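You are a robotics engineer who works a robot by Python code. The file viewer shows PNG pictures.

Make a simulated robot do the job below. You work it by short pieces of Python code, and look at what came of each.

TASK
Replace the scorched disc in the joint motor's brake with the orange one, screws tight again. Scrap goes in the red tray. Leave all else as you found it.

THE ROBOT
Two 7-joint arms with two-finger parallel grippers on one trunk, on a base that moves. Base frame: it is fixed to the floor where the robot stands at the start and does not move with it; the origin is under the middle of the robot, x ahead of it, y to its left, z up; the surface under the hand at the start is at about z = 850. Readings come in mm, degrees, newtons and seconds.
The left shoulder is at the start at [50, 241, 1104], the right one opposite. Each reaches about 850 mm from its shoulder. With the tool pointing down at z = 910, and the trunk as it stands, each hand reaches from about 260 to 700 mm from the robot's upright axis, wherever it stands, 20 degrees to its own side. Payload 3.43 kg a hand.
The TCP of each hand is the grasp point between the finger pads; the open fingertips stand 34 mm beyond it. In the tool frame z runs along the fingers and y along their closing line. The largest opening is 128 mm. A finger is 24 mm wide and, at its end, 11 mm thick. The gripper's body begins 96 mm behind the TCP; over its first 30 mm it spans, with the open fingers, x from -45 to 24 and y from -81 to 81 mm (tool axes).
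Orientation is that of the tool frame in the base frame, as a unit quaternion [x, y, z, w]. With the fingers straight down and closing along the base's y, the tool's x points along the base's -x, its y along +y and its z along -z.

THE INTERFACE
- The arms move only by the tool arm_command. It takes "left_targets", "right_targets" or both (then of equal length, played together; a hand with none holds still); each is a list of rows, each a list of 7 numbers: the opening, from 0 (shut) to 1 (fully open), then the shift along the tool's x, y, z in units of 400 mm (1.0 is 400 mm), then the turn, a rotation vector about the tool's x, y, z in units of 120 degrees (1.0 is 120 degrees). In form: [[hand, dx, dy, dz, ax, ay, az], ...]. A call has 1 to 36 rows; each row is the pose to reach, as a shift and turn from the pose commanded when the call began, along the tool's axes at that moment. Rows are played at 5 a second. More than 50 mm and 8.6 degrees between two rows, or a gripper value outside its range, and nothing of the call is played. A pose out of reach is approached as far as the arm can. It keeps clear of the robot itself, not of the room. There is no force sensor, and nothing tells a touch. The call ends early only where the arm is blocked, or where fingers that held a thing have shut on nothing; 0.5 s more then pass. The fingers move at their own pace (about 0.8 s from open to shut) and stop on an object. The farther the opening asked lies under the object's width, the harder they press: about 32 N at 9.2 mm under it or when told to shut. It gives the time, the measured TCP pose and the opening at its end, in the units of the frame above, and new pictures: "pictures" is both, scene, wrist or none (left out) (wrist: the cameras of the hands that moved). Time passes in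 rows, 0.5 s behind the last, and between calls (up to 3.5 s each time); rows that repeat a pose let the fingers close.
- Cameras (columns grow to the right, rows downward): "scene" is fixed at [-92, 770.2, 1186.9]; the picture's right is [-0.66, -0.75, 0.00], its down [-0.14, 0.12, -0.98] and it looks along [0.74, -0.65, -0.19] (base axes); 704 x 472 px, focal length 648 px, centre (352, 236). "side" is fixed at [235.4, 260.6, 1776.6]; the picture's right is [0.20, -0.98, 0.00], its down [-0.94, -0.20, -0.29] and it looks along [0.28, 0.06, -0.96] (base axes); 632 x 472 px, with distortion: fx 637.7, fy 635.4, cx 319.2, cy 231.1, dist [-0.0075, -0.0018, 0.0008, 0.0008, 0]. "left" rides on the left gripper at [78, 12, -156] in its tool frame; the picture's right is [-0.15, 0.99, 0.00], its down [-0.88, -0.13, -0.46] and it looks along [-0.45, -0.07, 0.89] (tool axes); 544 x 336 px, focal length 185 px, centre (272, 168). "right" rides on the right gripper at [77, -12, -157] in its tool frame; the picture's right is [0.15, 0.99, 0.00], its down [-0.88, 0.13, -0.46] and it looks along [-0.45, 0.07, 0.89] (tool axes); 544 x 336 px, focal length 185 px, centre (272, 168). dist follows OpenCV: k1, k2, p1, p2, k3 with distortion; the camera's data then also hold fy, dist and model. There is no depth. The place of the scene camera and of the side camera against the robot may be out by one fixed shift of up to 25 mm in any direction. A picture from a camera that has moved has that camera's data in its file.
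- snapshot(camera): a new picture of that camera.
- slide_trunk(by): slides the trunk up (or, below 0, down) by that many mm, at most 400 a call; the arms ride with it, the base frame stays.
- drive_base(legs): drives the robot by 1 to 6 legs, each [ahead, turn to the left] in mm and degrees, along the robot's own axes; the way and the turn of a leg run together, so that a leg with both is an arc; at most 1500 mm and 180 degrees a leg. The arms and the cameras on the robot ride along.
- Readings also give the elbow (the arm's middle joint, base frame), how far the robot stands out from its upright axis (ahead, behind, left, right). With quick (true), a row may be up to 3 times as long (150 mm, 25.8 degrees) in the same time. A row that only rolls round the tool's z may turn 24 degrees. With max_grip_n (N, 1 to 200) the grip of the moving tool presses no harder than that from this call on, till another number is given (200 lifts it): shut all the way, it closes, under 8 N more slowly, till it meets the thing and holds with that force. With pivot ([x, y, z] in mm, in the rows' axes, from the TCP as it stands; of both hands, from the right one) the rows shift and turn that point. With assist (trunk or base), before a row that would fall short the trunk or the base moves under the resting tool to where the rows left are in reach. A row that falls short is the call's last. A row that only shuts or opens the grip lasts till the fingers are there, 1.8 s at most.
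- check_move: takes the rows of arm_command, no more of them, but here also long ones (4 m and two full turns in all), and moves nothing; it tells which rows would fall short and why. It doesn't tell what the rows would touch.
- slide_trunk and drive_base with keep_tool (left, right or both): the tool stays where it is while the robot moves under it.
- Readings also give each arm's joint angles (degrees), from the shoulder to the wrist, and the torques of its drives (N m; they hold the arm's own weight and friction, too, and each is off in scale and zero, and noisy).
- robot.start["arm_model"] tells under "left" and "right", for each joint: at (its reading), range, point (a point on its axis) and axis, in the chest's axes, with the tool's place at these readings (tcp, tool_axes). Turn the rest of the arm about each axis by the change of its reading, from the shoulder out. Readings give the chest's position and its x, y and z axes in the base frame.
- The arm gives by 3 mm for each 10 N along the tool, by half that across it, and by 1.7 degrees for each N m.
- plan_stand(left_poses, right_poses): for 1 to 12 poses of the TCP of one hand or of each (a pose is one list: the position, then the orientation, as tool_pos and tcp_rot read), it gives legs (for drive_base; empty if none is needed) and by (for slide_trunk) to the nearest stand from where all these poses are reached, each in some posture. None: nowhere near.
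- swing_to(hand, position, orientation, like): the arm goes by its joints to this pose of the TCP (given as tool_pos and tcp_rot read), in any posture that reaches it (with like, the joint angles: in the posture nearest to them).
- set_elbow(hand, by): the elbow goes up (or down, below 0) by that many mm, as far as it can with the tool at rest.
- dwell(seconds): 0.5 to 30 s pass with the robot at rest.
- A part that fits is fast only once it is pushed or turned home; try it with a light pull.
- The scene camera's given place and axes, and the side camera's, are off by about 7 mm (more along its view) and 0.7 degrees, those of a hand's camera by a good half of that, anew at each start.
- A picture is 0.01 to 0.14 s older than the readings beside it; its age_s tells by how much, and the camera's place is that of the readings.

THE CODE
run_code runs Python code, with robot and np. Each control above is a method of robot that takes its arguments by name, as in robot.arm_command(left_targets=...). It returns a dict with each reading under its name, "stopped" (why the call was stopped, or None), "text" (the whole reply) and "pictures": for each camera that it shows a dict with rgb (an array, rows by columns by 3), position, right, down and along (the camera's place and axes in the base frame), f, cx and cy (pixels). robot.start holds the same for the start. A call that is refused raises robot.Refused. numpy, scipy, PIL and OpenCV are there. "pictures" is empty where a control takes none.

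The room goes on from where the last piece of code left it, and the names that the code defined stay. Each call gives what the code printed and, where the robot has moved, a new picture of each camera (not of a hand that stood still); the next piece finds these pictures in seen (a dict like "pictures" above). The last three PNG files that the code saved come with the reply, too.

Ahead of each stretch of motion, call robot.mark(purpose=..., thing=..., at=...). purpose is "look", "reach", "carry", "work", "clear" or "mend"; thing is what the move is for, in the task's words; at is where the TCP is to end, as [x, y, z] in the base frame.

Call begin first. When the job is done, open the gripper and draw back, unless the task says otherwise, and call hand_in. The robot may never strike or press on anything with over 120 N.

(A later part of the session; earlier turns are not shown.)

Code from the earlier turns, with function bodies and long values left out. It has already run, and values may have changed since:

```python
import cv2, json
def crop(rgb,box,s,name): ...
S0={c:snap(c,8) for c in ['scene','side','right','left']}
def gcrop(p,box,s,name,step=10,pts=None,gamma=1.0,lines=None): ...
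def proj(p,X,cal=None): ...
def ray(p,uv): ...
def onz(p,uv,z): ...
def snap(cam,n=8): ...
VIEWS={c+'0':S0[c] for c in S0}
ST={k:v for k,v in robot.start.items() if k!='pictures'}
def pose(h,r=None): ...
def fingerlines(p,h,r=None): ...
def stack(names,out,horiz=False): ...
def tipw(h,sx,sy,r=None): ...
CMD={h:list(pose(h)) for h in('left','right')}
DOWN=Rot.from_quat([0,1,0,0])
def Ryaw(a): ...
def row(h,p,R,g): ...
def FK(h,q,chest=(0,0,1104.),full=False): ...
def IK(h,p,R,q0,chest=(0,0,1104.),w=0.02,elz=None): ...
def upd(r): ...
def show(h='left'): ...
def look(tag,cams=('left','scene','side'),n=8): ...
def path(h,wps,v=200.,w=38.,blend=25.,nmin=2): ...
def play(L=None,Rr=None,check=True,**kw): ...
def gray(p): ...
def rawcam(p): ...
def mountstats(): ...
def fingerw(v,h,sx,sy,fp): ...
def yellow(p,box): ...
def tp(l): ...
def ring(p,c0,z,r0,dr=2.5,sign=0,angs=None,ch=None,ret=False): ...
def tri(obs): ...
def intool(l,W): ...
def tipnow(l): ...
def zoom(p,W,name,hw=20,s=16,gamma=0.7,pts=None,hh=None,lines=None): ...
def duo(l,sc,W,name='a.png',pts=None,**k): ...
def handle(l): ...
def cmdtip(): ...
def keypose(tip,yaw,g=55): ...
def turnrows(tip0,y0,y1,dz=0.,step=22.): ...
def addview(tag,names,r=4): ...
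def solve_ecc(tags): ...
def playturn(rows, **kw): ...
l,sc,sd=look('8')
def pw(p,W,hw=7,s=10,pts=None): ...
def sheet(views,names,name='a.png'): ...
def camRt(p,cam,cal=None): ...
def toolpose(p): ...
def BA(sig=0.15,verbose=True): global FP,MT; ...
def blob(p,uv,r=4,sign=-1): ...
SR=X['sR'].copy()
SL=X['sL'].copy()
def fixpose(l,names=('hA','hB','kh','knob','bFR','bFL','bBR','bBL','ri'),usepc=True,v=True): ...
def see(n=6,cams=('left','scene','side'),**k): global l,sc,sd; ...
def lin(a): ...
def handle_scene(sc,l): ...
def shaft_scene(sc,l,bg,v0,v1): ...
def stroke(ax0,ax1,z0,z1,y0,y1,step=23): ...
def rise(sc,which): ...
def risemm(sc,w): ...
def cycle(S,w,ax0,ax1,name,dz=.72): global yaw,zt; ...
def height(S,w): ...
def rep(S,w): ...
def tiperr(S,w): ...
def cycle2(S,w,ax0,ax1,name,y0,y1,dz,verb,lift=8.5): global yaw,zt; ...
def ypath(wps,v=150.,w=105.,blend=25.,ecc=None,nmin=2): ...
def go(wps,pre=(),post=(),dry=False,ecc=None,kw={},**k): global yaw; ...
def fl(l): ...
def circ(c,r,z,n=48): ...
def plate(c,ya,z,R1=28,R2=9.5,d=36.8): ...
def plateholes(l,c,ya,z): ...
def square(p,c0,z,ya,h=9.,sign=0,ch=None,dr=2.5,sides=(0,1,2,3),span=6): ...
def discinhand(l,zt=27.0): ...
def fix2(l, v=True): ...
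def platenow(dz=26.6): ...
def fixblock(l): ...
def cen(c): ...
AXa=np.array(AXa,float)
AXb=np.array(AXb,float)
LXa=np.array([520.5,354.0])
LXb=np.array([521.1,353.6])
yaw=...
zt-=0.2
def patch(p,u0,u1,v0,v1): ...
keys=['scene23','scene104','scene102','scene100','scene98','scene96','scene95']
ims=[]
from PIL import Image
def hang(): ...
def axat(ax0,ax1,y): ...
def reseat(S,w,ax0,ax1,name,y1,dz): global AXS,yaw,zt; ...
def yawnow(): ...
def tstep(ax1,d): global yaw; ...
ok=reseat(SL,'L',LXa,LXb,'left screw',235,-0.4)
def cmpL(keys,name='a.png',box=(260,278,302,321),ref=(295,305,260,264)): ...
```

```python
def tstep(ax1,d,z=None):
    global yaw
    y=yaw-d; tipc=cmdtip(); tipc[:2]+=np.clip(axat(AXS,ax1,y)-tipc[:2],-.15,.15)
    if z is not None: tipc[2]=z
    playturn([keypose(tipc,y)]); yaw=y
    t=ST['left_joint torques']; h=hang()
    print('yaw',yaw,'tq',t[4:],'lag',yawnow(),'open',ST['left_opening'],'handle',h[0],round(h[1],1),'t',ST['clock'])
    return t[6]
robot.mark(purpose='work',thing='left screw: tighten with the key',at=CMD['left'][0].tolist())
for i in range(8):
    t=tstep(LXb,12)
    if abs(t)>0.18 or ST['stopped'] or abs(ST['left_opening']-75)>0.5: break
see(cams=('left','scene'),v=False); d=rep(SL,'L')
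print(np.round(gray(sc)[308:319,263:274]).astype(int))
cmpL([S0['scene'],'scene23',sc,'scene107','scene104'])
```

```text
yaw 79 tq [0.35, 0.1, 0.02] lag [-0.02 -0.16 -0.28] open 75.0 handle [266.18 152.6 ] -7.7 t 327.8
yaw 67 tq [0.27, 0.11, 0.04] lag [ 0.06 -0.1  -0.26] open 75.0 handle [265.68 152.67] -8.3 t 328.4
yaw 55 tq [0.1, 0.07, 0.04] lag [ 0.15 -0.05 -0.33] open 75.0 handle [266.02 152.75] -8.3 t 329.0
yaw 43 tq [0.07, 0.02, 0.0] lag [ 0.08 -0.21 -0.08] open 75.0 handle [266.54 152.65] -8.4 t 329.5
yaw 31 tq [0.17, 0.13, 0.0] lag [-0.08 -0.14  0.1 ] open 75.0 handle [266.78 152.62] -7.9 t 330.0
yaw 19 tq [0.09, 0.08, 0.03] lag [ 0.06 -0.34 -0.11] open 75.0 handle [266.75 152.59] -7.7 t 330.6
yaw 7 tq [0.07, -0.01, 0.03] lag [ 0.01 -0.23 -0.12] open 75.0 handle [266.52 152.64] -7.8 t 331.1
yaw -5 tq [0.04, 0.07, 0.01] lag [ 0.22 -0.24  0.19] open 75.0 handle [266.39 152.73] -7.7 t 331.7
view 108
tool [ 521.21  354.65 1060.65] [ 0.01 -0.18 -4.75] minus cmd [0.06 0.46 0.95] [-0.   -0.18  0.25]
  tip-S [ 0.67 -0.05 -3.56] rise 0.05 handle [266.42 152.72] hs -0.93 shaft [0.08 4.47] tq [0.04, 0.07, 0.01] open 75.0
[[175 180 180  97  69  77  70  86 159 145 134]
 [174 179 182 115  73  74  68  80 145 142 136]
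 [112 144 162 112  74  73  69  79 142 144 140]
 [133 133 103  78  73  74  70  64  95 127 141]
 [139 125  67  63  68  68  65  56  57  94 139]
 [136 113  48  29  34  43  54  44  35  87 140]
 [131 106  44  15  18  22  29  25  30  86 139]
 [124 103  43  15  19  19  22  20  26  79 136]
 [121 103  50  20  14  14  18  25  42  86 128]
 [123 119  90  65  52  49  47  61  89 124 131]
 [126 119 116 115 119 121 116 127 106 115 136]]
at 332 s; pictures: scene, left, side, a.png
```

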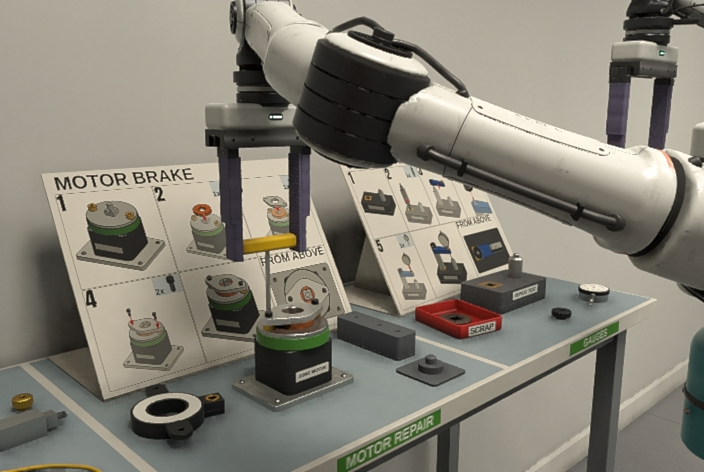

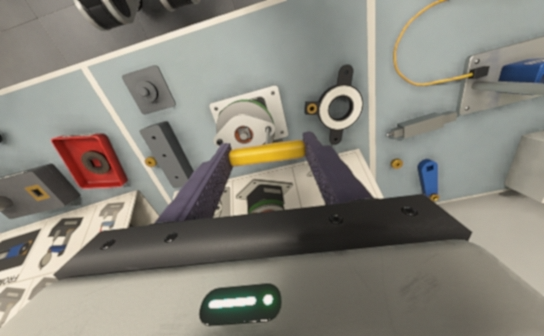

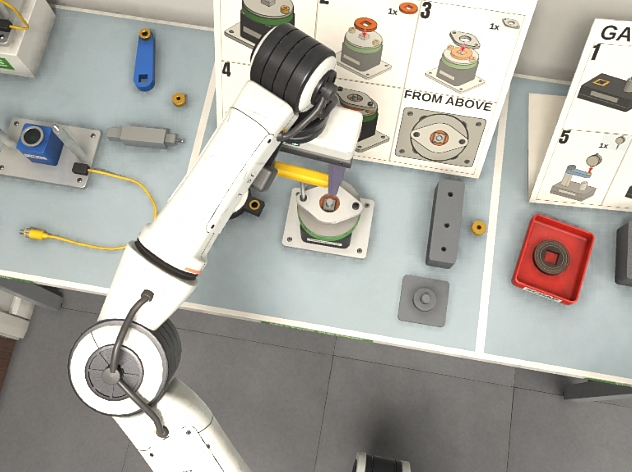

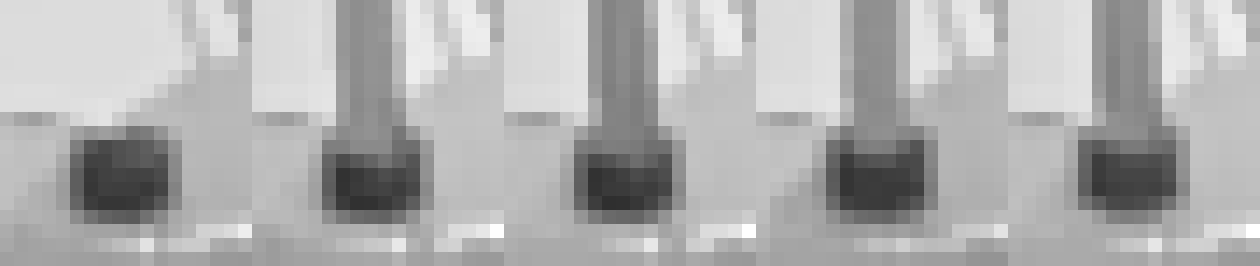

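```python
print(ST['text'])
a=gray(snap('scene',24)); b=gray(VIEWS['scene23']); c=gray(S0['scene'])
k=b[295:305,260:264].mean()/a[295:305,260:264].mean()
print(np.round((a*k-b)[308:320,262:276]).astype(int))
for k in ['left23','left24','left25','left26','left6','left7','left8','left9']:
    if k in VIEWS: s=VIEWS[k]['st']; print(k,s['clock'],s['left_joint angles'][6],s['left_joint torques'][4:])
```

```text
clock: 331.7
left_tool_pos: [521.1, 354.5, 1061.7]
left_tcp_rot: [0.042, 0.999, 0.002, 0.002]
left_opening: 75.0
left_joint angles: [117.7, 47.0, -99.2, 70.8, -75.9, 106.5, -160.5]
left_joint torques: [8.33, -4.12, 4.11, -0.82, 0.04, 0.07, 0.01]
left_elbow: [251.1, 453.6, 1206.2]
right_tool_pos: [349.8, -221.4, 1152.9]
right_tcp_rot: [0.0, 1.0, 0.002, 0.001]
right_opening: 128.2
right_joint angles: [140.0, 47.2, -98.4, 102.5, -49.7, 109.7, -120.0]
right_joint torques: [8.95, -4.0, 5.91, -3.98, -0.05, 0.0, -0.02]
right_elbow: [199.3, -455.0, 1274.6]
left joints allow a turn about the tool's z of: [10.0, -340.0]
trunk travel left (down, up): [-276.0, 125.0]
robot x, y, heading: [2.4, 1.9, -0.2]
stands out: [567.0, 280.0, 517.0, 521.0]
chest position: [0.5, 1.3, 1103.6]
chest axes: [[1.0, 0.0, 0.0001], [0.0, 1.0, 0.0001], [-0.0001, -0.0001, 1.0]]
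[[ -2  -2  -2  -2  -2 -12 -11 -16 -32 -11  -2   0  -1  -2]
 [ -2  -1  -3  -2  14  -6 -12 -10 -16  -1  -1  -1  -2  -2]
 [ -1  -1  -2  -1  16  -7 -14 -11  -9   0  -1  -2  -2  -2]
 [ -1   0  -1  -2  -3 -12 -15 -13   2   0  -3  -2  -1  -1]
 [ -1  -1  -2  -2  -6 -11 -11 -14   0   1  -1  -2  -1  -1]
 [ -1  -1  -1   0  -2  -4  -4  -5  -2  -1  -1  -1  -2  -1]
 [  0   0   0   0  -1   0  -1  -1  -1  -2  -1   0  -1   0]
 [  4   1   0   1   0  -1  -2  -2   0  -1  -1  -1  -1  -1]
 [  0   0   0   2   1   0  -1  -1   0   0   0  -2  -1   0]
 [ -4  -1   0   5   2   0   0   1   1   1   2  -1  -1  -1]
 [  4   1  -1   0  -2  -1   0   2   1   0   0   0   0  -1]
 [  9   2   1  -5 -15  -7  -3   0  -1   0  -1   0   0   0]]
left23 73.5 -154.2 [-0.05, -0.22, 0.01]
left24 76.8 141.9 [0.12, 0.0, 0.05]
left25 80.9 -156.6 [0.06, -0.11, 0.04]
left26 82.1 -156.3 [-0.02, -0.08, 0.08]
left6 16.6 -145.2 [0.07, 0.26, 0.02]
left7 18.1 -75.4 [-0.06, 0.42, 0.05]
left8 20.8 149.6 [0.09, 0.61, 0.01]
left9 24.7 -146.3 [-0.03, -0.05, 0.07]
at 332 s; pictures: none, as the robot has not moved
```

```python
t=tstep(LXb,8)
print(ST['left_joint angles'])
```

```text
yaw -13 tq [0.27, 0.22, -0.04] lag [-0.13 -0.1   0.14] open 75.0 handle [266.49 152.71] -7.6 t 332.2
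[117.1, 47.0, -98.4, 70.4, -76.2, 106.9, -168.7]
at 332 s; pictures: scene, left, side
```

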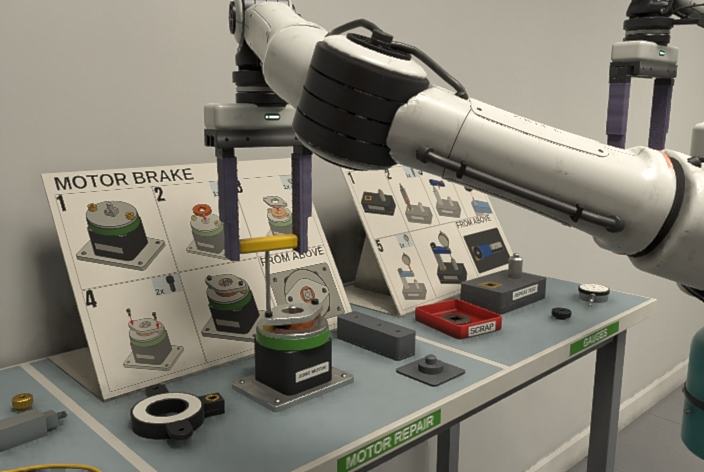

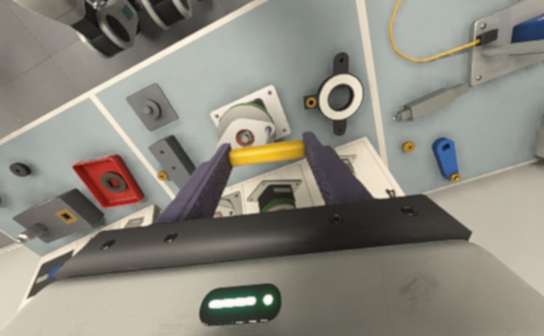

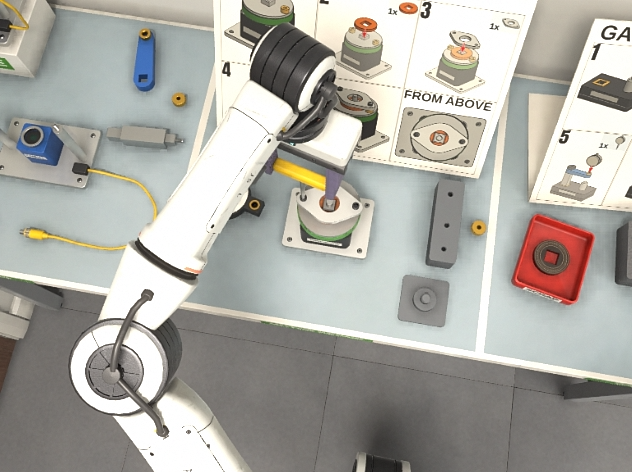

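```python
ax1=cmdtip()[:2]; ax0=np.array([520.85,354.0]); y0=109
robot.mark(purpose='work',thing='left screw: reset the key to tighten',at=keypose([*ax0,zt+7],y0)[0].tolist())
playturn([keypose([*ax1,zt+3],yaw),keypose([*ax1,zt+8.5],yaw)]+stroke(ax1,ax0,zt+8.5,zt+8.5,yaw,y0)+[keypose([*ax0,zt+7],y0)]); yaw=y0
see(cams=('left','scene'),v=False); rep(SL,'L'); e=(tipnow(l)-SL)[:2]-[0.4,0.2]; print('err',e,zt)
duo(l,sc,SL,'a.png',pts=[SL,tipnow(l)])
print(np.round(gray(sc)[308:319,263:274]).astype(int))
```

```text
view 109
tool [ 520.83  354.74 1065.97] [  0.03   0.3  108.92] minus cmd [ 0.54  0.93 -0.73] [-0.19  0.17 -0.08]
  tip-S [0.03 0.33 1.77] rise 0.73 handle [266.31 152.78] hs 0.33 shaft [0.24 4.17] tq [-0.04, -0.01, 0.0] open 75.0
err [-0.37  0.13] 950.4
[[186 187 188 154  87  62  69 110 151 134 124]
 [184 187 191 166  99  64  69 106 128 124 123]
 [119 152 175 169 126  75  70 106 129 129 128]
 [142 141 110  86  58  30  28  54  88 116 128]
 [149 135  70  31  10  10  21  37  58  91 127]
 [145 117  50  21  25  34  37  44  38  82 128]
 [131  99  41  17  20  24  26  27  30  79 127]
 [116  97  42  15  18  20  23  21  28  76 126]
 [114 101  48  19  13  14  18  24  40  82 119]
 [117 113  81  59  47  46  48  57  83 118 122]
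 [121 113 111 111 114 119 117 124 124 110 127]]
at 335 s; pictures: scene, left, side, a.png
```

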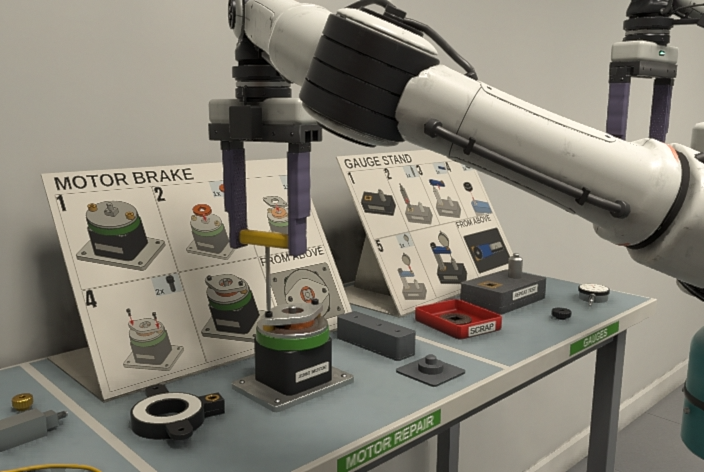

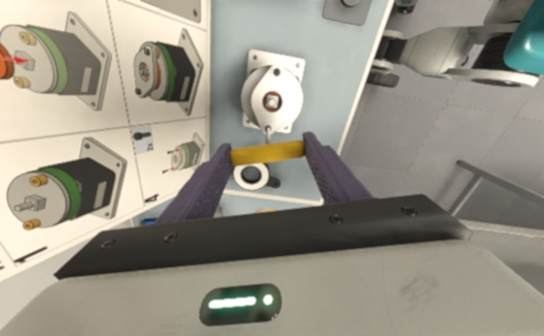

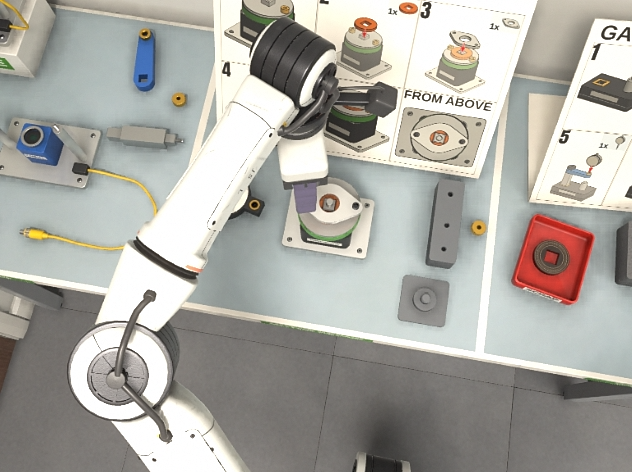

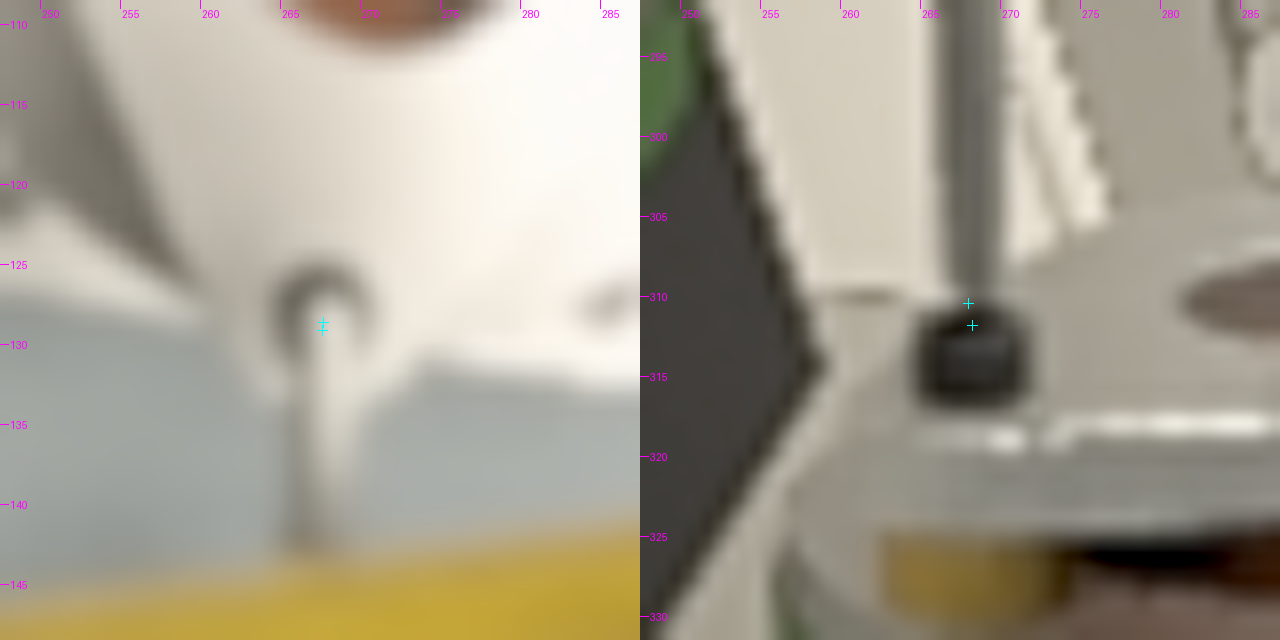

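```python
ax=ax0-0.5*e
robot.mark(purpose='work',thing='left screw: tighten with the key',at=keypose([*ax,zt],80)[0].tolist())
playturn([keypose([*ax,zt+5.8],yaw),keypose([*ax,zt+2.8],yaw),keypose([*ax,zt],yaw)])
see(cams=('left','scene'),v=False); d=rep(SL,'L')
AXS=ax.copy()
if d[2]<-1.7:
    for i in range(6):
        t=tstep(ax,10)
        if abs(t)>0.15 or ST['stopped'] or abs(ST['left_opening']-75)>0.5: break
    see(cams=('left','scene'),v=False); d=rep(SL,'L')
print(np.round(gray(sc)[308:319,263:274]).astype(int))
duo(l,sc,SL,'a.png',pts=[SL,tipnow(l)])
```

```text
view 110
tool [ 520.51  354.64 1060.54] [ -0.22  -0.1  108.82] minus cmd [0.04 0.9  0.84] [-0.04 -0.2  -0.18]
  tip-S [ 0.42  0.52 -3.66] rise 0.52 handle [266.32 152.83] hs 0.30 shaft [0.3  4.11] tq [0.28, 0.05, 0.04] open 75.0
yaw 99 tq [0.31, 0.09, -0.12] lag [ 0.26 -0.22  0.49] open 75.0 handle [266.53 152.63] -7.8 t 336.0
yaw 89 tq [0.04, 0.07, -0.18] lag [ 0.24 -0.25  0.68] open 75.0 handle [267.06 152.44] -7.5 t 336.5
view 111
tool [ 520.89  354.29 1061.14] [ 0.08 -0.17 89.71] minus cmd [0.45 0.34 1.44] [ 0.16 -0.05  0.71]
  tip-S [ 0.55  0.41 -3.07] rise 0.2 handle [267.03 152.46] hs 2.37 shaft [0.27 4.  ] tq [0.04, 0.07, -0.18] open 75.0
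[[185 188 188 130  87  87  93 123 160 137 128]
 [184 188 191 139  91  87  91 104 132 130 128]
 [118 152 171 125  87  87  94 103 127 133 131]
 [141 141 108  74  80  91  96  88  87 117 132]
 [147 135  70  54  77  85  88  71  52  87 131]
 [144 117  49  26  35  39  45  41  35  80 131]
 [132 100  41  15  18  18  23  26  33  76 129]
 [118  97  42  15  20  20  23  24  29  72 127]
 [115 100  49  19  14  14  18  23  38  80 123]
 [117 112  80  56  42  40  41  52  78 114 122]
 [121 112 108 107 110 116 121 119 116 107 121]]
at 336 s; pictures: scene, left, side, a.png
```

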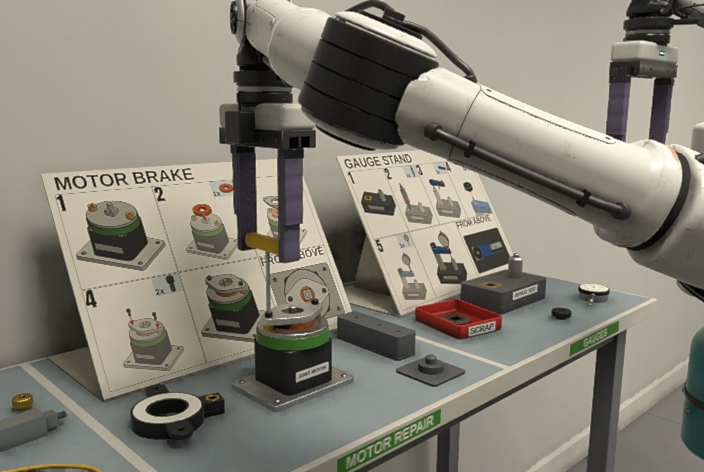

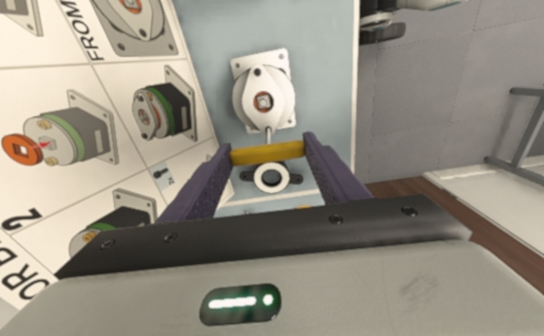

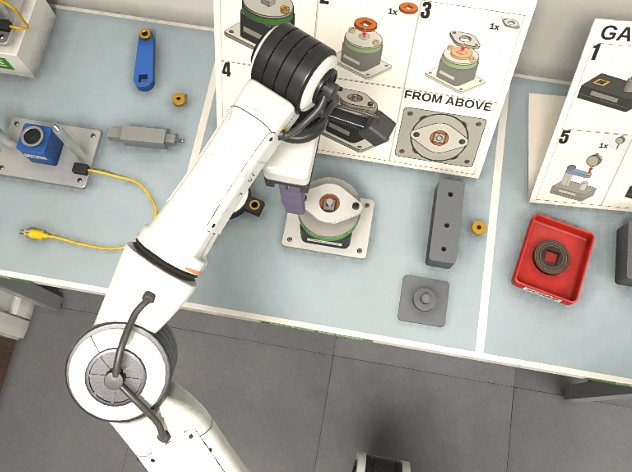

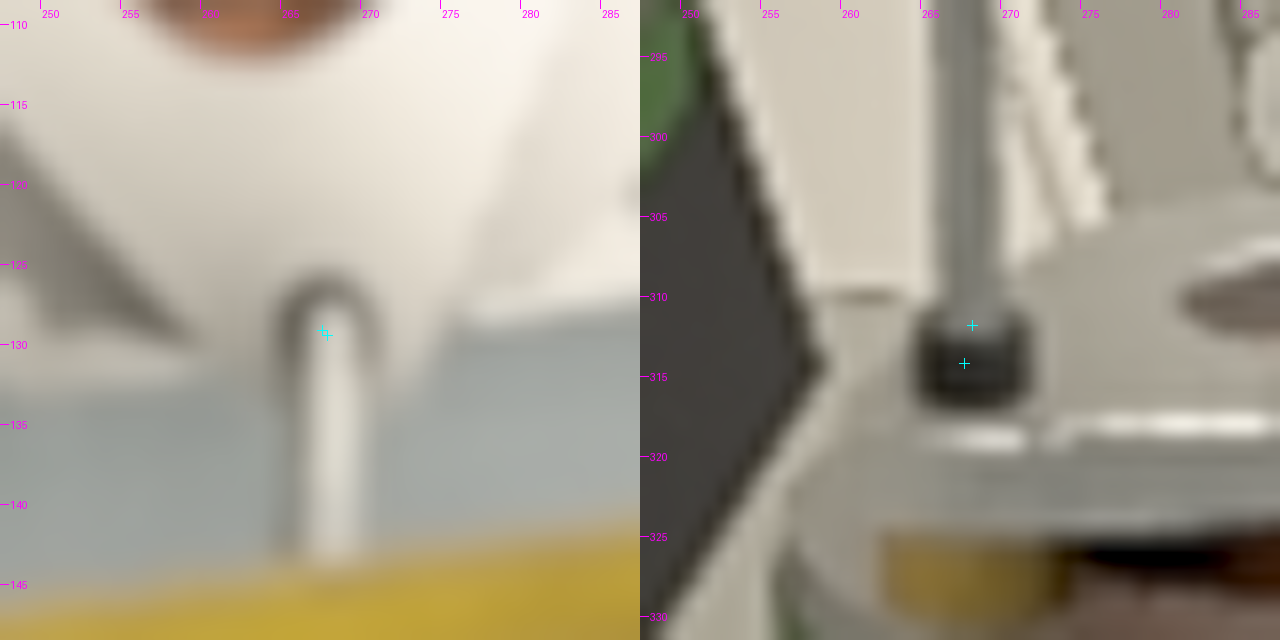

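```python
prev=-0.18
for i in range(4):
    t=tstep(ax,8)
    if t<-0.5 or t<prev-0.2 or t>prev+0.1 or ST['stopped'] or abs(ST['left_opening']-75)>0.5: break
    prev=t
see(cams=('left','scene'),v=False); d=rep(SL,'L')
print(np.round(gray(sc)[308:319,263:274]).astype(int))
duo(l,sc,SL,'a.png',pts=[SL,tipnow(l)])
```

```text
yaw 81 tq [0.15, 0.12, -0.25] lag [0.09 0.07 0.97] open 75.0 handle [266.49 152.55] -7.4 t 337.0
yaw 73 tq [-0.01, 0.24, -0.29] lag [-0.18 -0.14  1.15] open 75.0 handle [266.1  152.66] -7.9 t 337.5
yaw 65 tq [0.09, 0.18, -0.39] lag [-0.16  0.04  1.17] open 75.0 handle [265.58 152.71] -8.2 t 338.0
yaw 57 tq [0.07, 0.25, -0.41] lag [0.   0.   1.31] open 75.0 handle [265.76 152.8 ] -8.3 t 338.5
view 112
tool [ 521.52  354.83 1060.89] [-0.    0.17 58.38] minus cmd [0.99 0.57 1.19] [-0.08  0.14  1.38]
  tip-S [ 0.77  0.24 -3.31] rise 0.03 handle [265.78 152.8 ] hs nan shaft [0.27 4.66] tq [0.07, 0.25, -0.41] open 75.0
[[187 192 195  95  76  94  88  99 169 148 137]
 [186 192 196 100  77  93  90  91 145 141 135]
 [120 155 175 111  88  94  90  82 139 143 140]
 [142 142 110  73  85  93  92  69  92 127 141]
 [148 135  70  55  76  84  85  62  59  98 139]
 [145 117  49  27  37  48  58  45  40  89 140]
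 [133 100  40  15  20  25  31  27  32  84 139]
 [120 100  42  15  20  23  25  24  30  82 137]
 [119 105  49  20  14  16  19  25  43  90 129]
 [121 117  83  60  48  45  47  55  84 125 133]
 [123 116 113 115 120 125 129 124 126 124 136]]
at 338 s; pictures: scene, left, side, a.png
```

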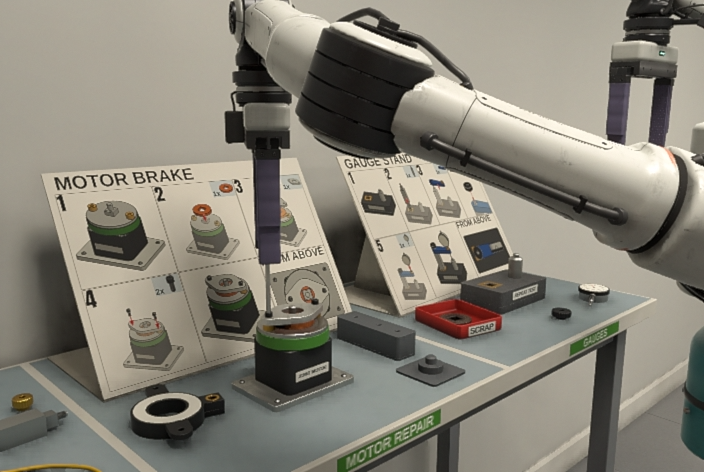

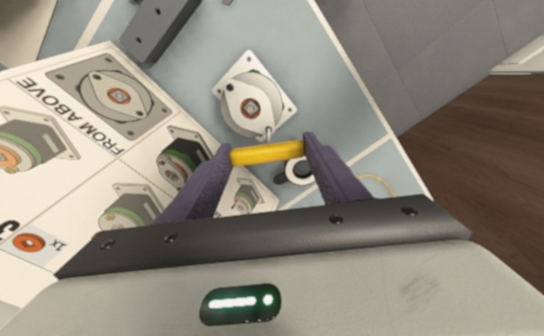

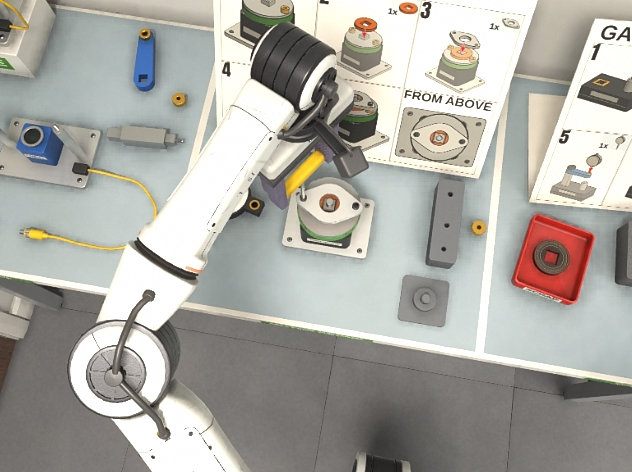

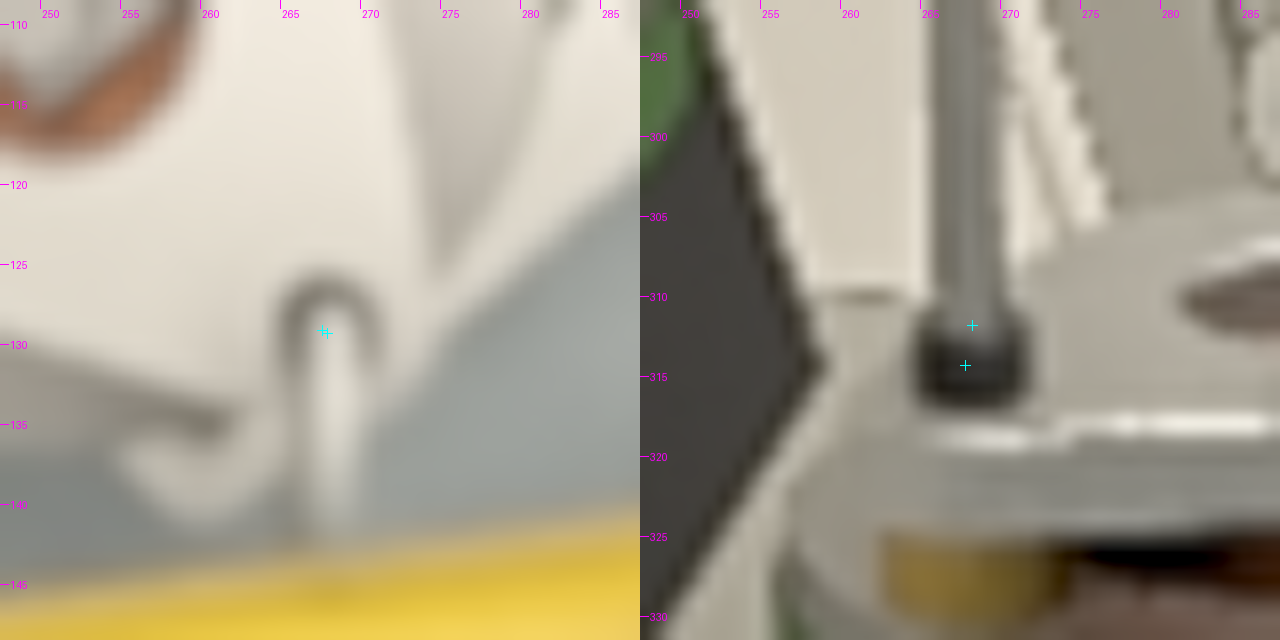

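```python
prev=-0.41
for i in range(5):
    t=tstep(ax,9)
    if t<-1.0 or t<prev-0.22 or t>prev+0.1 or ST['stopped'] or abs(ST['left_opening']-75)>0.5: break
    prev=t
see(cams=('left','scene'),v=False); d=rep(SL,'L')
print(np.round(gray(sc)[308:320,263:274]).astype(int))
duo(l,sc,SL,'a.png',pts=[SL,tipnow(l)])
```

```text
yaw 48 tq [0.32, 0.58, -0.55] lag [ 0.05 -0.1   1.39] open 75.0 handle [266.03 152.74] -8.4 t 339.1
yaw 39 tq [0.02, 0.14, -0.54] lag [0.11 0.04 1.71] open 75.0 handle [266.63 152.63] -8.3 t 339.7
yaw 30 tq [0.0, 0.44, -0.63] lag [ 0.06 -0.22  1.69] open 74.9 handle [266.7  152.64] -8.0 t 340.3
yaw 21 tq [0.02, 0.49, -0.7] lag [ 0.18 -0.32  2.07] open 74.9 handle [266.85 152.62] -7.9 t 340.8
yaw 12 tq [-0.05, 0.29, -0.82] lag [ 0.01 -0.11  2.01] open 74.9 handle [266.67 152.56] -8.1 t 341.3
view 113
tool [ 522.    354.65 1060.65] [-0.02  0.11 14.09] minus cmd [1.08 0.13 0.95] [-0.03  0.1   2.09]
  tip-S [ 1.07 -0.08 -3.56] rise 0.08 handle [266.67 152.56] hs -1.31 shaft [0.23 4.3 ] tq [-0.05, 0.29, -0.82] open 74.9
[[179 182 183 123  87  80  83 125 168 146 137]
 [178 182 184 123  86  82  82 105 143 138 135]
 [114 147 164 119  88  84  84 101 137 143 140]
 [134 135 105  86  87  86  84  77  92 126 141]
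 [141 128  69  70  81  81  79  63  55  94 139]
 [138 112  47  32  39  48  59  48  38  86 139]
 [131 103  41  16  19  23  31  28  32  82 138]
 [124 103  43  17  20  21  25  24  30  79 136]
 [121 106  50  21  15  15  19  25  44  90 129]
 [124 119  84  62  50  47  48  56  86 125 133]
 [126 119 115 117 122 127 131 124 128 125 136]
 [114 114 121 135 153 169 186 190 192 161 155]]
at 341 s; pictures: scene, left, side, a.png
```

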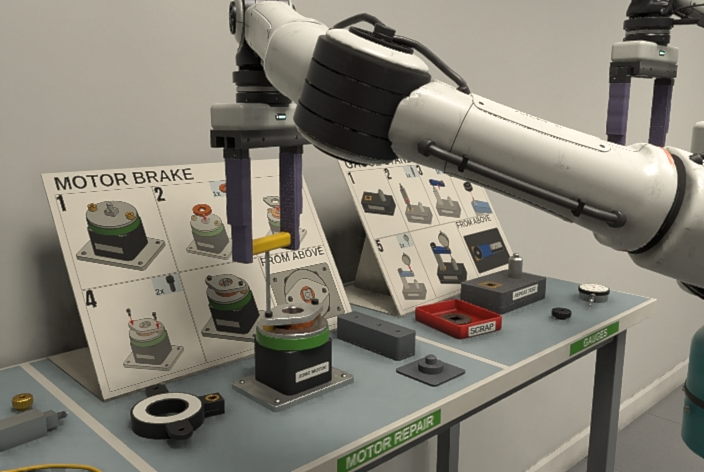

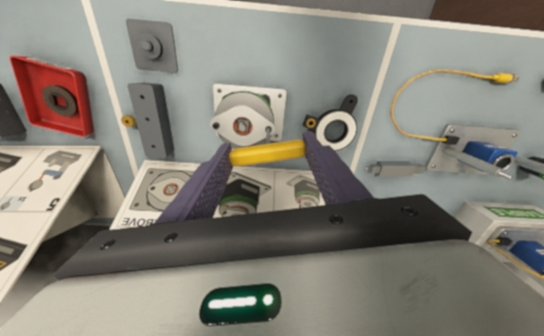

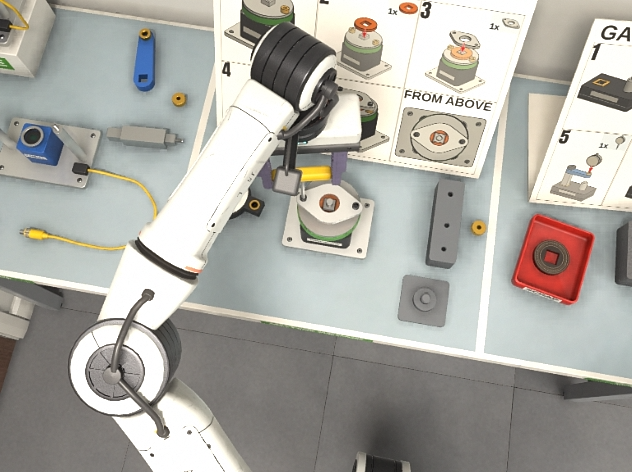

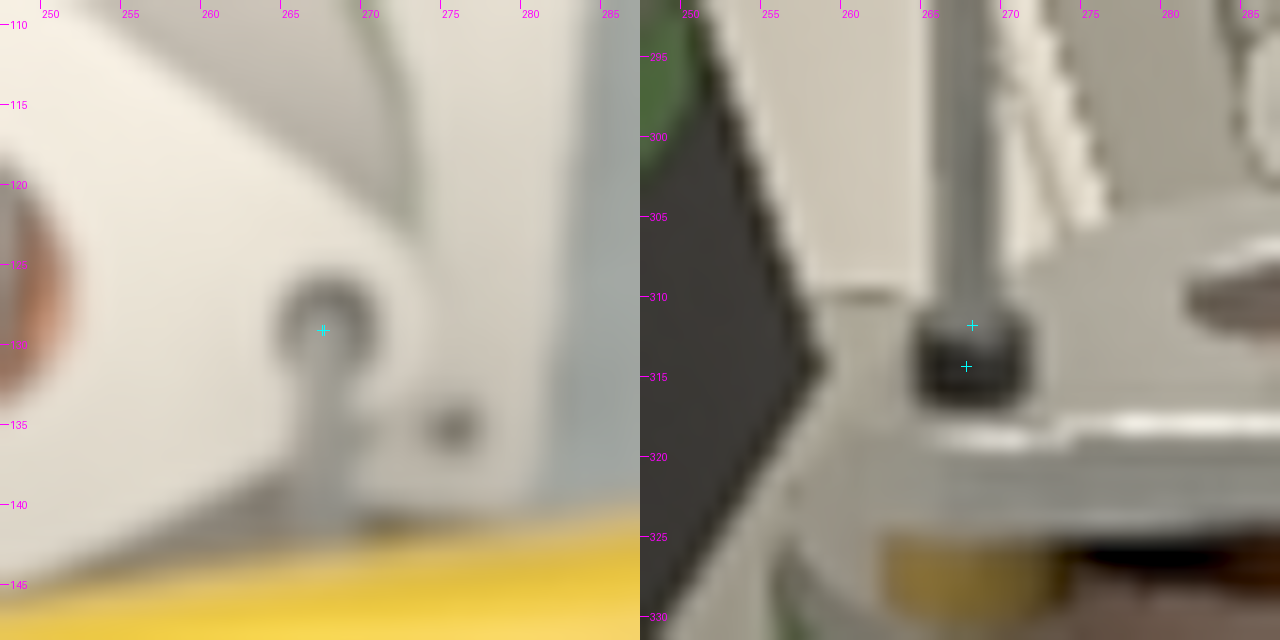

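```python
for i in list(range(5,45))+list(range(83,114)):
    k='scene%d'%i
    if k not in VIEWS: continue
    s=VIEWS[k]['st']; p=s['left_tool_pos']
    w='R' if abs(p[1]-280)<6 else ('L' if abs(p[1]-354)<6 else None)
    if w is None or abs(p[0]-522)>8: continue
    print(i,w,s['clock'],'j7',s['left_joint angles'][6],'z',p[2],'cmdz %.1f'%VIEWS[k]['cmd'][0][2],'cmdyaw %.0f'%np.degrees((VIEWS[k]['cmd'][1]*DOWN.inv()).as_rotvec())[2],'tq',s['left_joint torques'][6],'rise',risemm(VIEWS[k],w))
```

```text
5 R 15.7 j7 -145.6 z 1067.8 cmdz 1068.0 cmdyaw 2 tq 0.06 rise 0.03
6 R 16.6 j7 -145.2 z 1061.9 cmdz 1061.5 cmdyaw 2 tq 0.02 rise -0.08
7 R 18.1 j7 -75.4 z 1061.6 cmdz 1060.0 cmdyaw 72 tq 0.05 rise 0.07
8 R 20.8 j7 149.6 z 1062.0 cmdz 1060.8 cmdyaw -58 tq 0.01 rise 0.58
9 R 24.7 j7 -146.3 z 1068.8 cmdz 1068.0 cmdyaw -0 tq 0.07 rise 0.6
10 R 25.6 j7 -146.0 z 1063.0 cmdz 1060.8 cmdyaw -0 tq 0.07 rise 0.65
11 R 29.0 j7 150.3 z 1062.6 cmdz 1061.5 cmdyaw -58 tq 0.07 rise 1.48
12 R 33.3 j7 -146.1 z 1063.1 cmdz 1061.5 cmdyaw -0 tq 0.05 rise 1.49
13 R 36.9 j7 151.0 z 1063.8 cmdz 1062.2 cmdyaw -58 tq 0.09 rise 2.3
14 R 41.1 j7 -145.9 z 1064.5 cmdz 1062.2 cmdyaw -0 tq 0.07 rise 2.31
15 R 44.4 j7 150.8 z 1064.5 cmdz 1063.0 cmdyaw -58 tq 0.07 rise 2.75
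16 R 48.7 j7 -146.0 z 1064.9 cmdz 1063.0 cmdyaw -0 tq 0.09 rise 2.79
17 R 52.2 j7 150.7 z 1064.8 cmdz 1063.7 cmdyaw -58 tq -0.01 rise 3.63
18 R 56.4 j7 -146.5 z 1065.7 cmdz 1063.7 cmdyaw -0 tq 0.02 rise 3.65
19 R 60.0 j7 148.8 z 1066.1 cmdz 1064.4 cmdyaw -58 tq 0.06 rise 4.57
20 R 64.3 j7 -146.7 z 1066.6 cmdz 1064.4 cmdyaw -0 tq 0.09 rise 4.71
21 R 67.8 j7 149.5 z 1066.8 cmdz 1065.2 cmdyaw -58 tq 0.05 rise 4.2
22 L 72.6 j7 -154.5 z 1068.4 cmdz 1068.3 cmdyaw 2 tq 0.09 rise 0.01
23 L 73.5 j7 -154.2 z 1061.8 cmdz 1060.5 cmdyaw 2 tq 0.01 rise -0.01
24 L 76.8 j7 141.9 z 1063.3 cmdz 1061.0 cmdyaw -58 tq 0.05 rise 0.61
25 L 80.9 j7 -156.6 z 1066.1 cmdz 1061.0 cmdyaw -0 tq 0.04 rise 0.24
26 L 82.1 j7 -156.3 z 1062.8 cmdz 1061.0 cmdyaw -0 tq 0.08 rise 0.24
27 L 85.7 j7 141.7 z 1063.8 cmdz 1061.8 cmdyaw -58 tq 0.07 rise 1.34
28 L 89.5 j7 -156.9 z 1068.1 cmdz 1068.8 cmdyaw -0 tq 0.06 rise 1.19
29 L 93.6 j7 142.4 z 1063.8 cmdz 1062.5 cmdyaw -58 tq 0.01 rise 2.46
30 L 97.6 j7 -156.4 z 1069.6 cmdz 1069.5 cmdyaw -0 tq 0.06 rise 2.22
31 L 101.6 j7 142.2 z 1065.2 cmdz 1063.3 cmdyaw -58 tq 0.07 rise 3.04
32 L 105.5 j7 -156.7 z 1068.7 cmdz 1070.3 cmdyaw -0 tq 0.05 rise 2.77
33 L 109.5 j7 142.1 z 1065.8 cmdz 1064.0 cmdyaw -58 tq 0.07 rise 3.74
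34 L 113.5 j7 -156.2 z 1071.5 cmdz 1071.0 cmdyaw -0 tq 0.09 rise 3.57
35 L 117.5 j7 142.6 z 1066.0 cmdz 1064.8 cmdyaw -58 tq 0.05 rise 4.62
36 L 121.4 j7 -156.5 z 1072.6 cmdz 1071.8 cmdyaw -0 tq 0.02 rise 4.27
37 L 125.7 j7 142.7 z 1066.2 cmdz 1065.2 cmdyaw -58 tq -0.01 rise 4.3
41 R 137.2 j7 -141.5 z 998.8 cmdz 998.0 cmdyaw 2 tq 0.05 rise 8.56
42 R 139.1 j7 -141.0 z 986.4 cmdz 985.8 cmdyaw 2 tq 0.03 rise 8.75
43 R 140.0 j7 -141.1 z 990.2 cmdz 990.8 cmdyaw 2 tq 0.02 rise 0.64
83 R 237.9 j7 148.8 z 1072.9 cmdz 1071.6 cmdyaw -60 tq 0.05 rise 4.75
84 R 238.8 j7 149.3 z 1065.4 cmdz 1064.3 cmdyaw -60 tq 0.07 rise 4.76
85 R 242.2 j7 -147.5 z 1064.0 cmdz 1063.4 cmdyaw -2 tq 0.02 rise 3.94
86 R 246.1 j7 147.3 z 1071.5 cmdz 1070.4 cmdyaw -60 tq 0.0 rise 3.89
87 R 250.3 j7 -148.1 z 1064.0 cmdz 1062.6 cmdyaw -2 tq 0.01 rise 2.9
88 R 254.3 j7 147.5 z 1069.3 cmdz 1069.6 cmdyaw -60 tq 0.07 rise 2.86
89 R 258.6 j7 -147.8 z 1063.6 cmdz 1061.8 cmdyaw -2 tq 0.02 rise 2.36
90 R 262.5 j7 147.6 z 1067.2 cmdz 1068.8 cmdyaw -60 tq 0.04 rise 4.12
91 R 266.5 j7 -147.6 z 1063.8 cmdz 1061.0 cmdyaw -2 tq 0.03 rise 1.45
92 R 270.5 j7 146.9 z 1070.0 cmdz 1068.0 cmdyaw -60 tq 0.0 rise 1.53
93 R 274.4 j7 -147.8 z 1061.8 cmdz 1060.3 cmdyaw -2 tq 0.06 rise 0.51
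94 L 278.5 j7 138.7 z 1071.5 cmdz 1071.8 cmdyaw -60 tq 0.09 rise 4.87
95 L 279.3 j7 139.3 z 1065.6 cmdz 1064.4 cmdyaw -60 tq 0.07 rise 4.9
96 L 282.7 j7 -157.9 z 1065.2 cmdz 1063.6 cmdyaw -2 tq 0.02 rise 3.78
97 L 286.8 j7 139.3 z 1072.3 cmdz 1070.4 cmdyaw -60 tq 0.08 rise 3.94
98 L 290.9 j7 -158.1 z 1063.7 cmdz 1062.5 cmdyaw -2 tq 0.01 rise 2.97
99 L 294.8 j7 139.1 z 1069.6 cmdz 1069.5 cmdyaw -60 tq 0.02 rise 3.27
100 L 298.8 j7 -157.8 z 1064.2 cmdz 1061.7 cmdyaw -2 tq 0.01 rise 2.25
101 L 302.6 j7 139.4 z 1069.5 cmdz 1068.7 cmdyaw -60 tq 0.01 rise 2.78
102 L 306.6 j7 -157.6 z 1063.5 cmdz 1060.8 cmdyaw -2 tq 0.02 rise 1.34
103 L 310.6 j7 139.4 z 1067.4 cmdz 1067.8 cmdyaw -60 tq 0.06 rise 1.55
104 L 314.5 j7 -158.1 z 1061.7 cmdz 1060.1 cmdyaw -2 tq 0.01 rise 0.34
105 L 318.5 j7 139.3 z 1067.1 cmdz 1067.1 cmdyaw -60 tq 0.03 rise 0.48
106 L 320.4 j7 76.4 z 1061.1 cmdz 1059.7 cmdyaw -125 tq 0.06 rise 0.47
107 L 327.3 j7 -65.7 z 1059.9 cmdz 1059.7 cmdyaw 91 tq 0.03 rise 0.33
108 L 331.7 j7 -160.5 z 1061.7 cmdz 1059.7 cmdyaw -5 tq 0.01 rise 0.05
109 L 334.5 j7 -48.2 z 1065.5 cmdz 1066.7 cmdyaw 109 tq 0.0 rise 0.73
110 L 335.5 j7 -47.5 z 1061.2 cmdz 1059.7 cmdyaw 109 tq 0.04 rise 0.52
111 L 336.5 j7 -66.8 z 1061.2 cmdz 1059.7 cmdyaw 89 tq -0.18 rise 0.2
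112 L 338.5 j7 -98.1 z 1060.1 cmdz 1059.7 cmdyaw 57 tq -0.41 rise 0.03
113 L 341.3 j7 -141.8 z 1060.0 cmdz 1059.7 cmdyaw 12 tq -0.82 rise 0.08
at 341 s; pictures: none, as the robot has not moved
```

```python
a0=cmdtip()[:2]; AXa[:]=[522.25,280.25]; yy=yaw+2.2
rows=[keypose([*a0,zt+0.8],yy),keypose([*a0,zt+4],yy),keypose([*a0,zt+9],yy)]
n=14; w=np.ones(n); w[0]=w[-1]=.5; k=np.cumsum(w)/w.sum()
for i,a in enumerate(k):
    s=np.clip((a-0.04)/0.8,0,1); s=s*s*(3-2*s)
    xy=a0+(AXa-a0)*s
    z=np.interp(a,[0,0.15,0.6,1],[zt+11,965,965,960])
    rows.append(keypose([*xy,z],yy+(300-yy)*a))
rows.append(keypose([*AXa,958.2],300))
robot.mark(purpose='carry',thing='hex key to the right screw',at=rows[-1][0].tolist())
playturn(rows,quick=True); yaw=300; zt=951.0
see(cams=('left','scene'),v=False); rep(SR,'R'); e=tiperr(SR,'R'); print('err',e,hang())
print(ST['left_joint angles'])
duo(l,sc,SR,'a.png',pts=[SR+[0,0,0.8],tipnow(l)])
```

```text
view 114
tool [ 522.6   280.3  1067.53] [  0.1    0.06 -60.02] minus cmd [-0.16 -0.25  0.03] [ 0.11 -0.   -0.02]
  tip-S [-0.44 -0.4   3.47] rise 0.47 handle [268.58 152.61] hs 0.07 shaft [-0.47  4.15] tq [-0.06, -0.01, 0.01] open 74.9
err [-0.21 -0.09] (array([268.59, 152.61]), np.float64(-7.6763043119297185))
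[133.9, 34.3, -127.9, 73.0, -54.1, 92.3, 147.2]
at 345 s; pictures: scene, left, side, a.png
```

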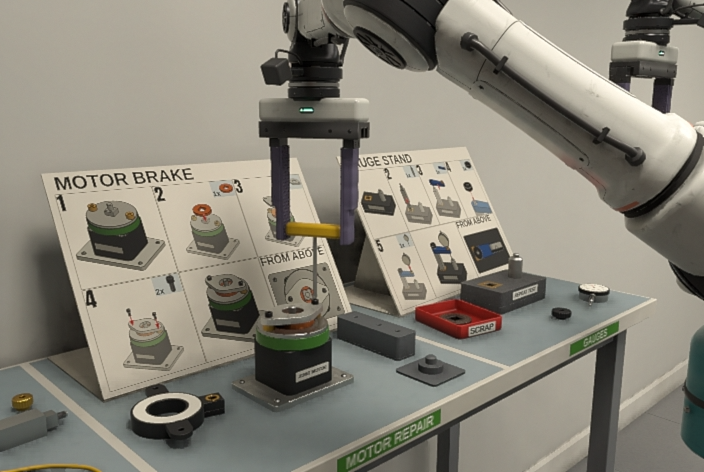

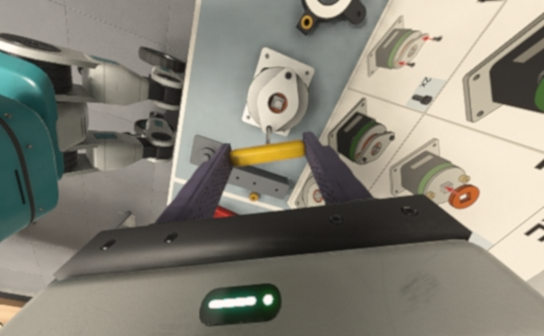

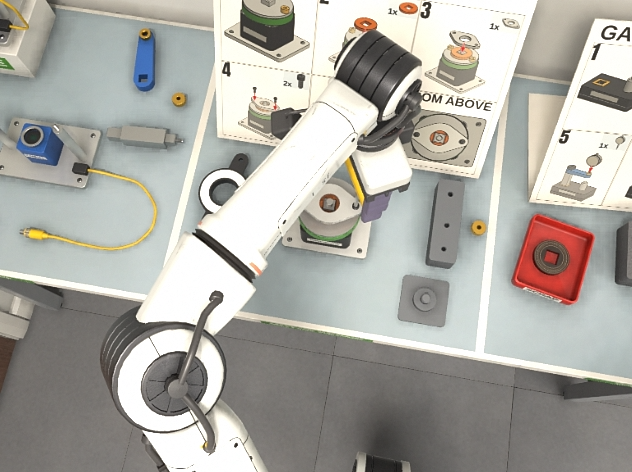

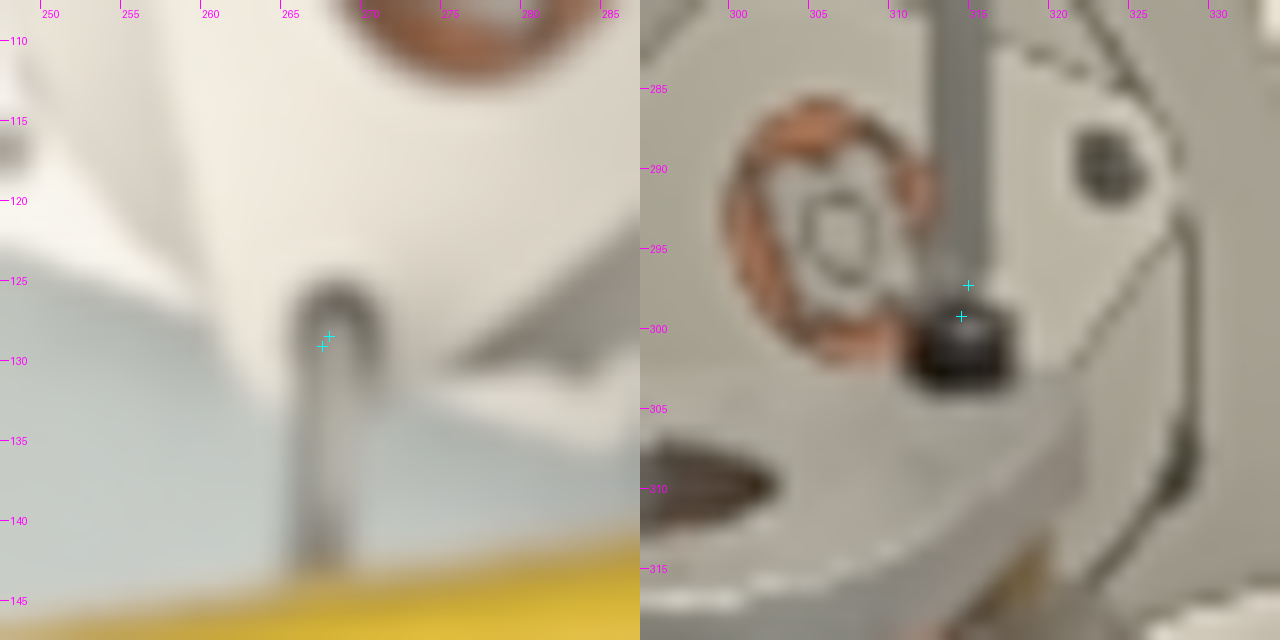

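```python
ax=AXa+[0.45,0.15]
robot.mark(purpose='work',thing='right screw: run it down onto the plate with the key',at=keypose([*AXb,zt-0.7],-2)[0].tolist())
playturn([keypose([*ax,zt+5.8],300),keypose([*ax,zt+2.8],300),keypose([*ax,zt],300)]+stroke(ax,AXb,zt,zt-0.7,300,-14)); yaw=-14; zt-=0.7
see(cams=('left','scene'),v=False); d=rep(SR,'R'); print(yawnow(),hang(),ST['left_joint angles'][6])
print(np.round(gray(sc)[296:307,309:321]).astype(int)); print(np.round(gray(VIEWS['scene6'])[296:307,309:321]).astype(int))
duo(l,sc,SR,'a.png',pts=[SR,tipnow(l)])
```

```text
view 115
tool [ 523.8   280.54 1060.65] [ -0.07  -0.01 -13.86] minus cmd [ 0.85 -0.34  1.05] [-0.07  0.    0.14]
  tip-S [ 1.05 -0.68 -3.4 ] rise -0.04 handle [266.93 152.61] hs -0.57 shaft [-0.16  4.13] tq [-0.06, 0.49, -0.04] open 74.9
[-0.14 -0.21 -0.14] (array([266.93, 152.61]), np.float64(-8.496301529702858)) -159.5
[[107 125 125  85  60  60  59  88 141 149 146 146]
 [107 124 126  89  63  58  58  88 142 149 146 146]
 [107  79  92  84  72  60  59  90 139 151 147 146]
 [ 87  60  55  68  76  61  61  82 107 137 148 145]
 [ 71  78  54  55  68  55  67  76  73  99 147 147]
 [ 90  93  53  27  31  47  73  48  36  88 149 150]
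 [111 109  55  16  11  23  36  22  25  84 144 145]
 [136 131  71  19   6  12  15  14  23  77 127 127]
 [137 134  91  55  48  41  40  43  60  95 126 126]
 [135 133 131 122 119 105 102 107 126 129 130 131]
 [133 130 133 133 130 127 126 126 126 128 130 131]]
[[108 127 128  87  67  79  77  97 152 151 148 148]
 [109 127 130  92  68  79  78  98 152 153 148 148]
 [108  81  95  83  68  77  78  95 143 153 150 147]
 [ 88  62  56  62  66  77  77  82 101 137 151 148]
 [ 72  81  54  48  60  70  73  69  62  98 150 151]
 [ 94  96  56  26  29  51  74  48  33  89 153 153]
 [114 114  65  22  14  25  37  23  24  82 144 147]
 [134 131  71  19   9  15  17  14  22  74 124 122]
 [135 135  92  55  49  43  42  43  60  92 122 120]
 [134 134 133 122 119 106 103 107 127 124 128 132]
 [134 133 135 133 132 128 127 126 126 126 132 136]]
at 349 s; pictures: scene, left, side, a.png
```

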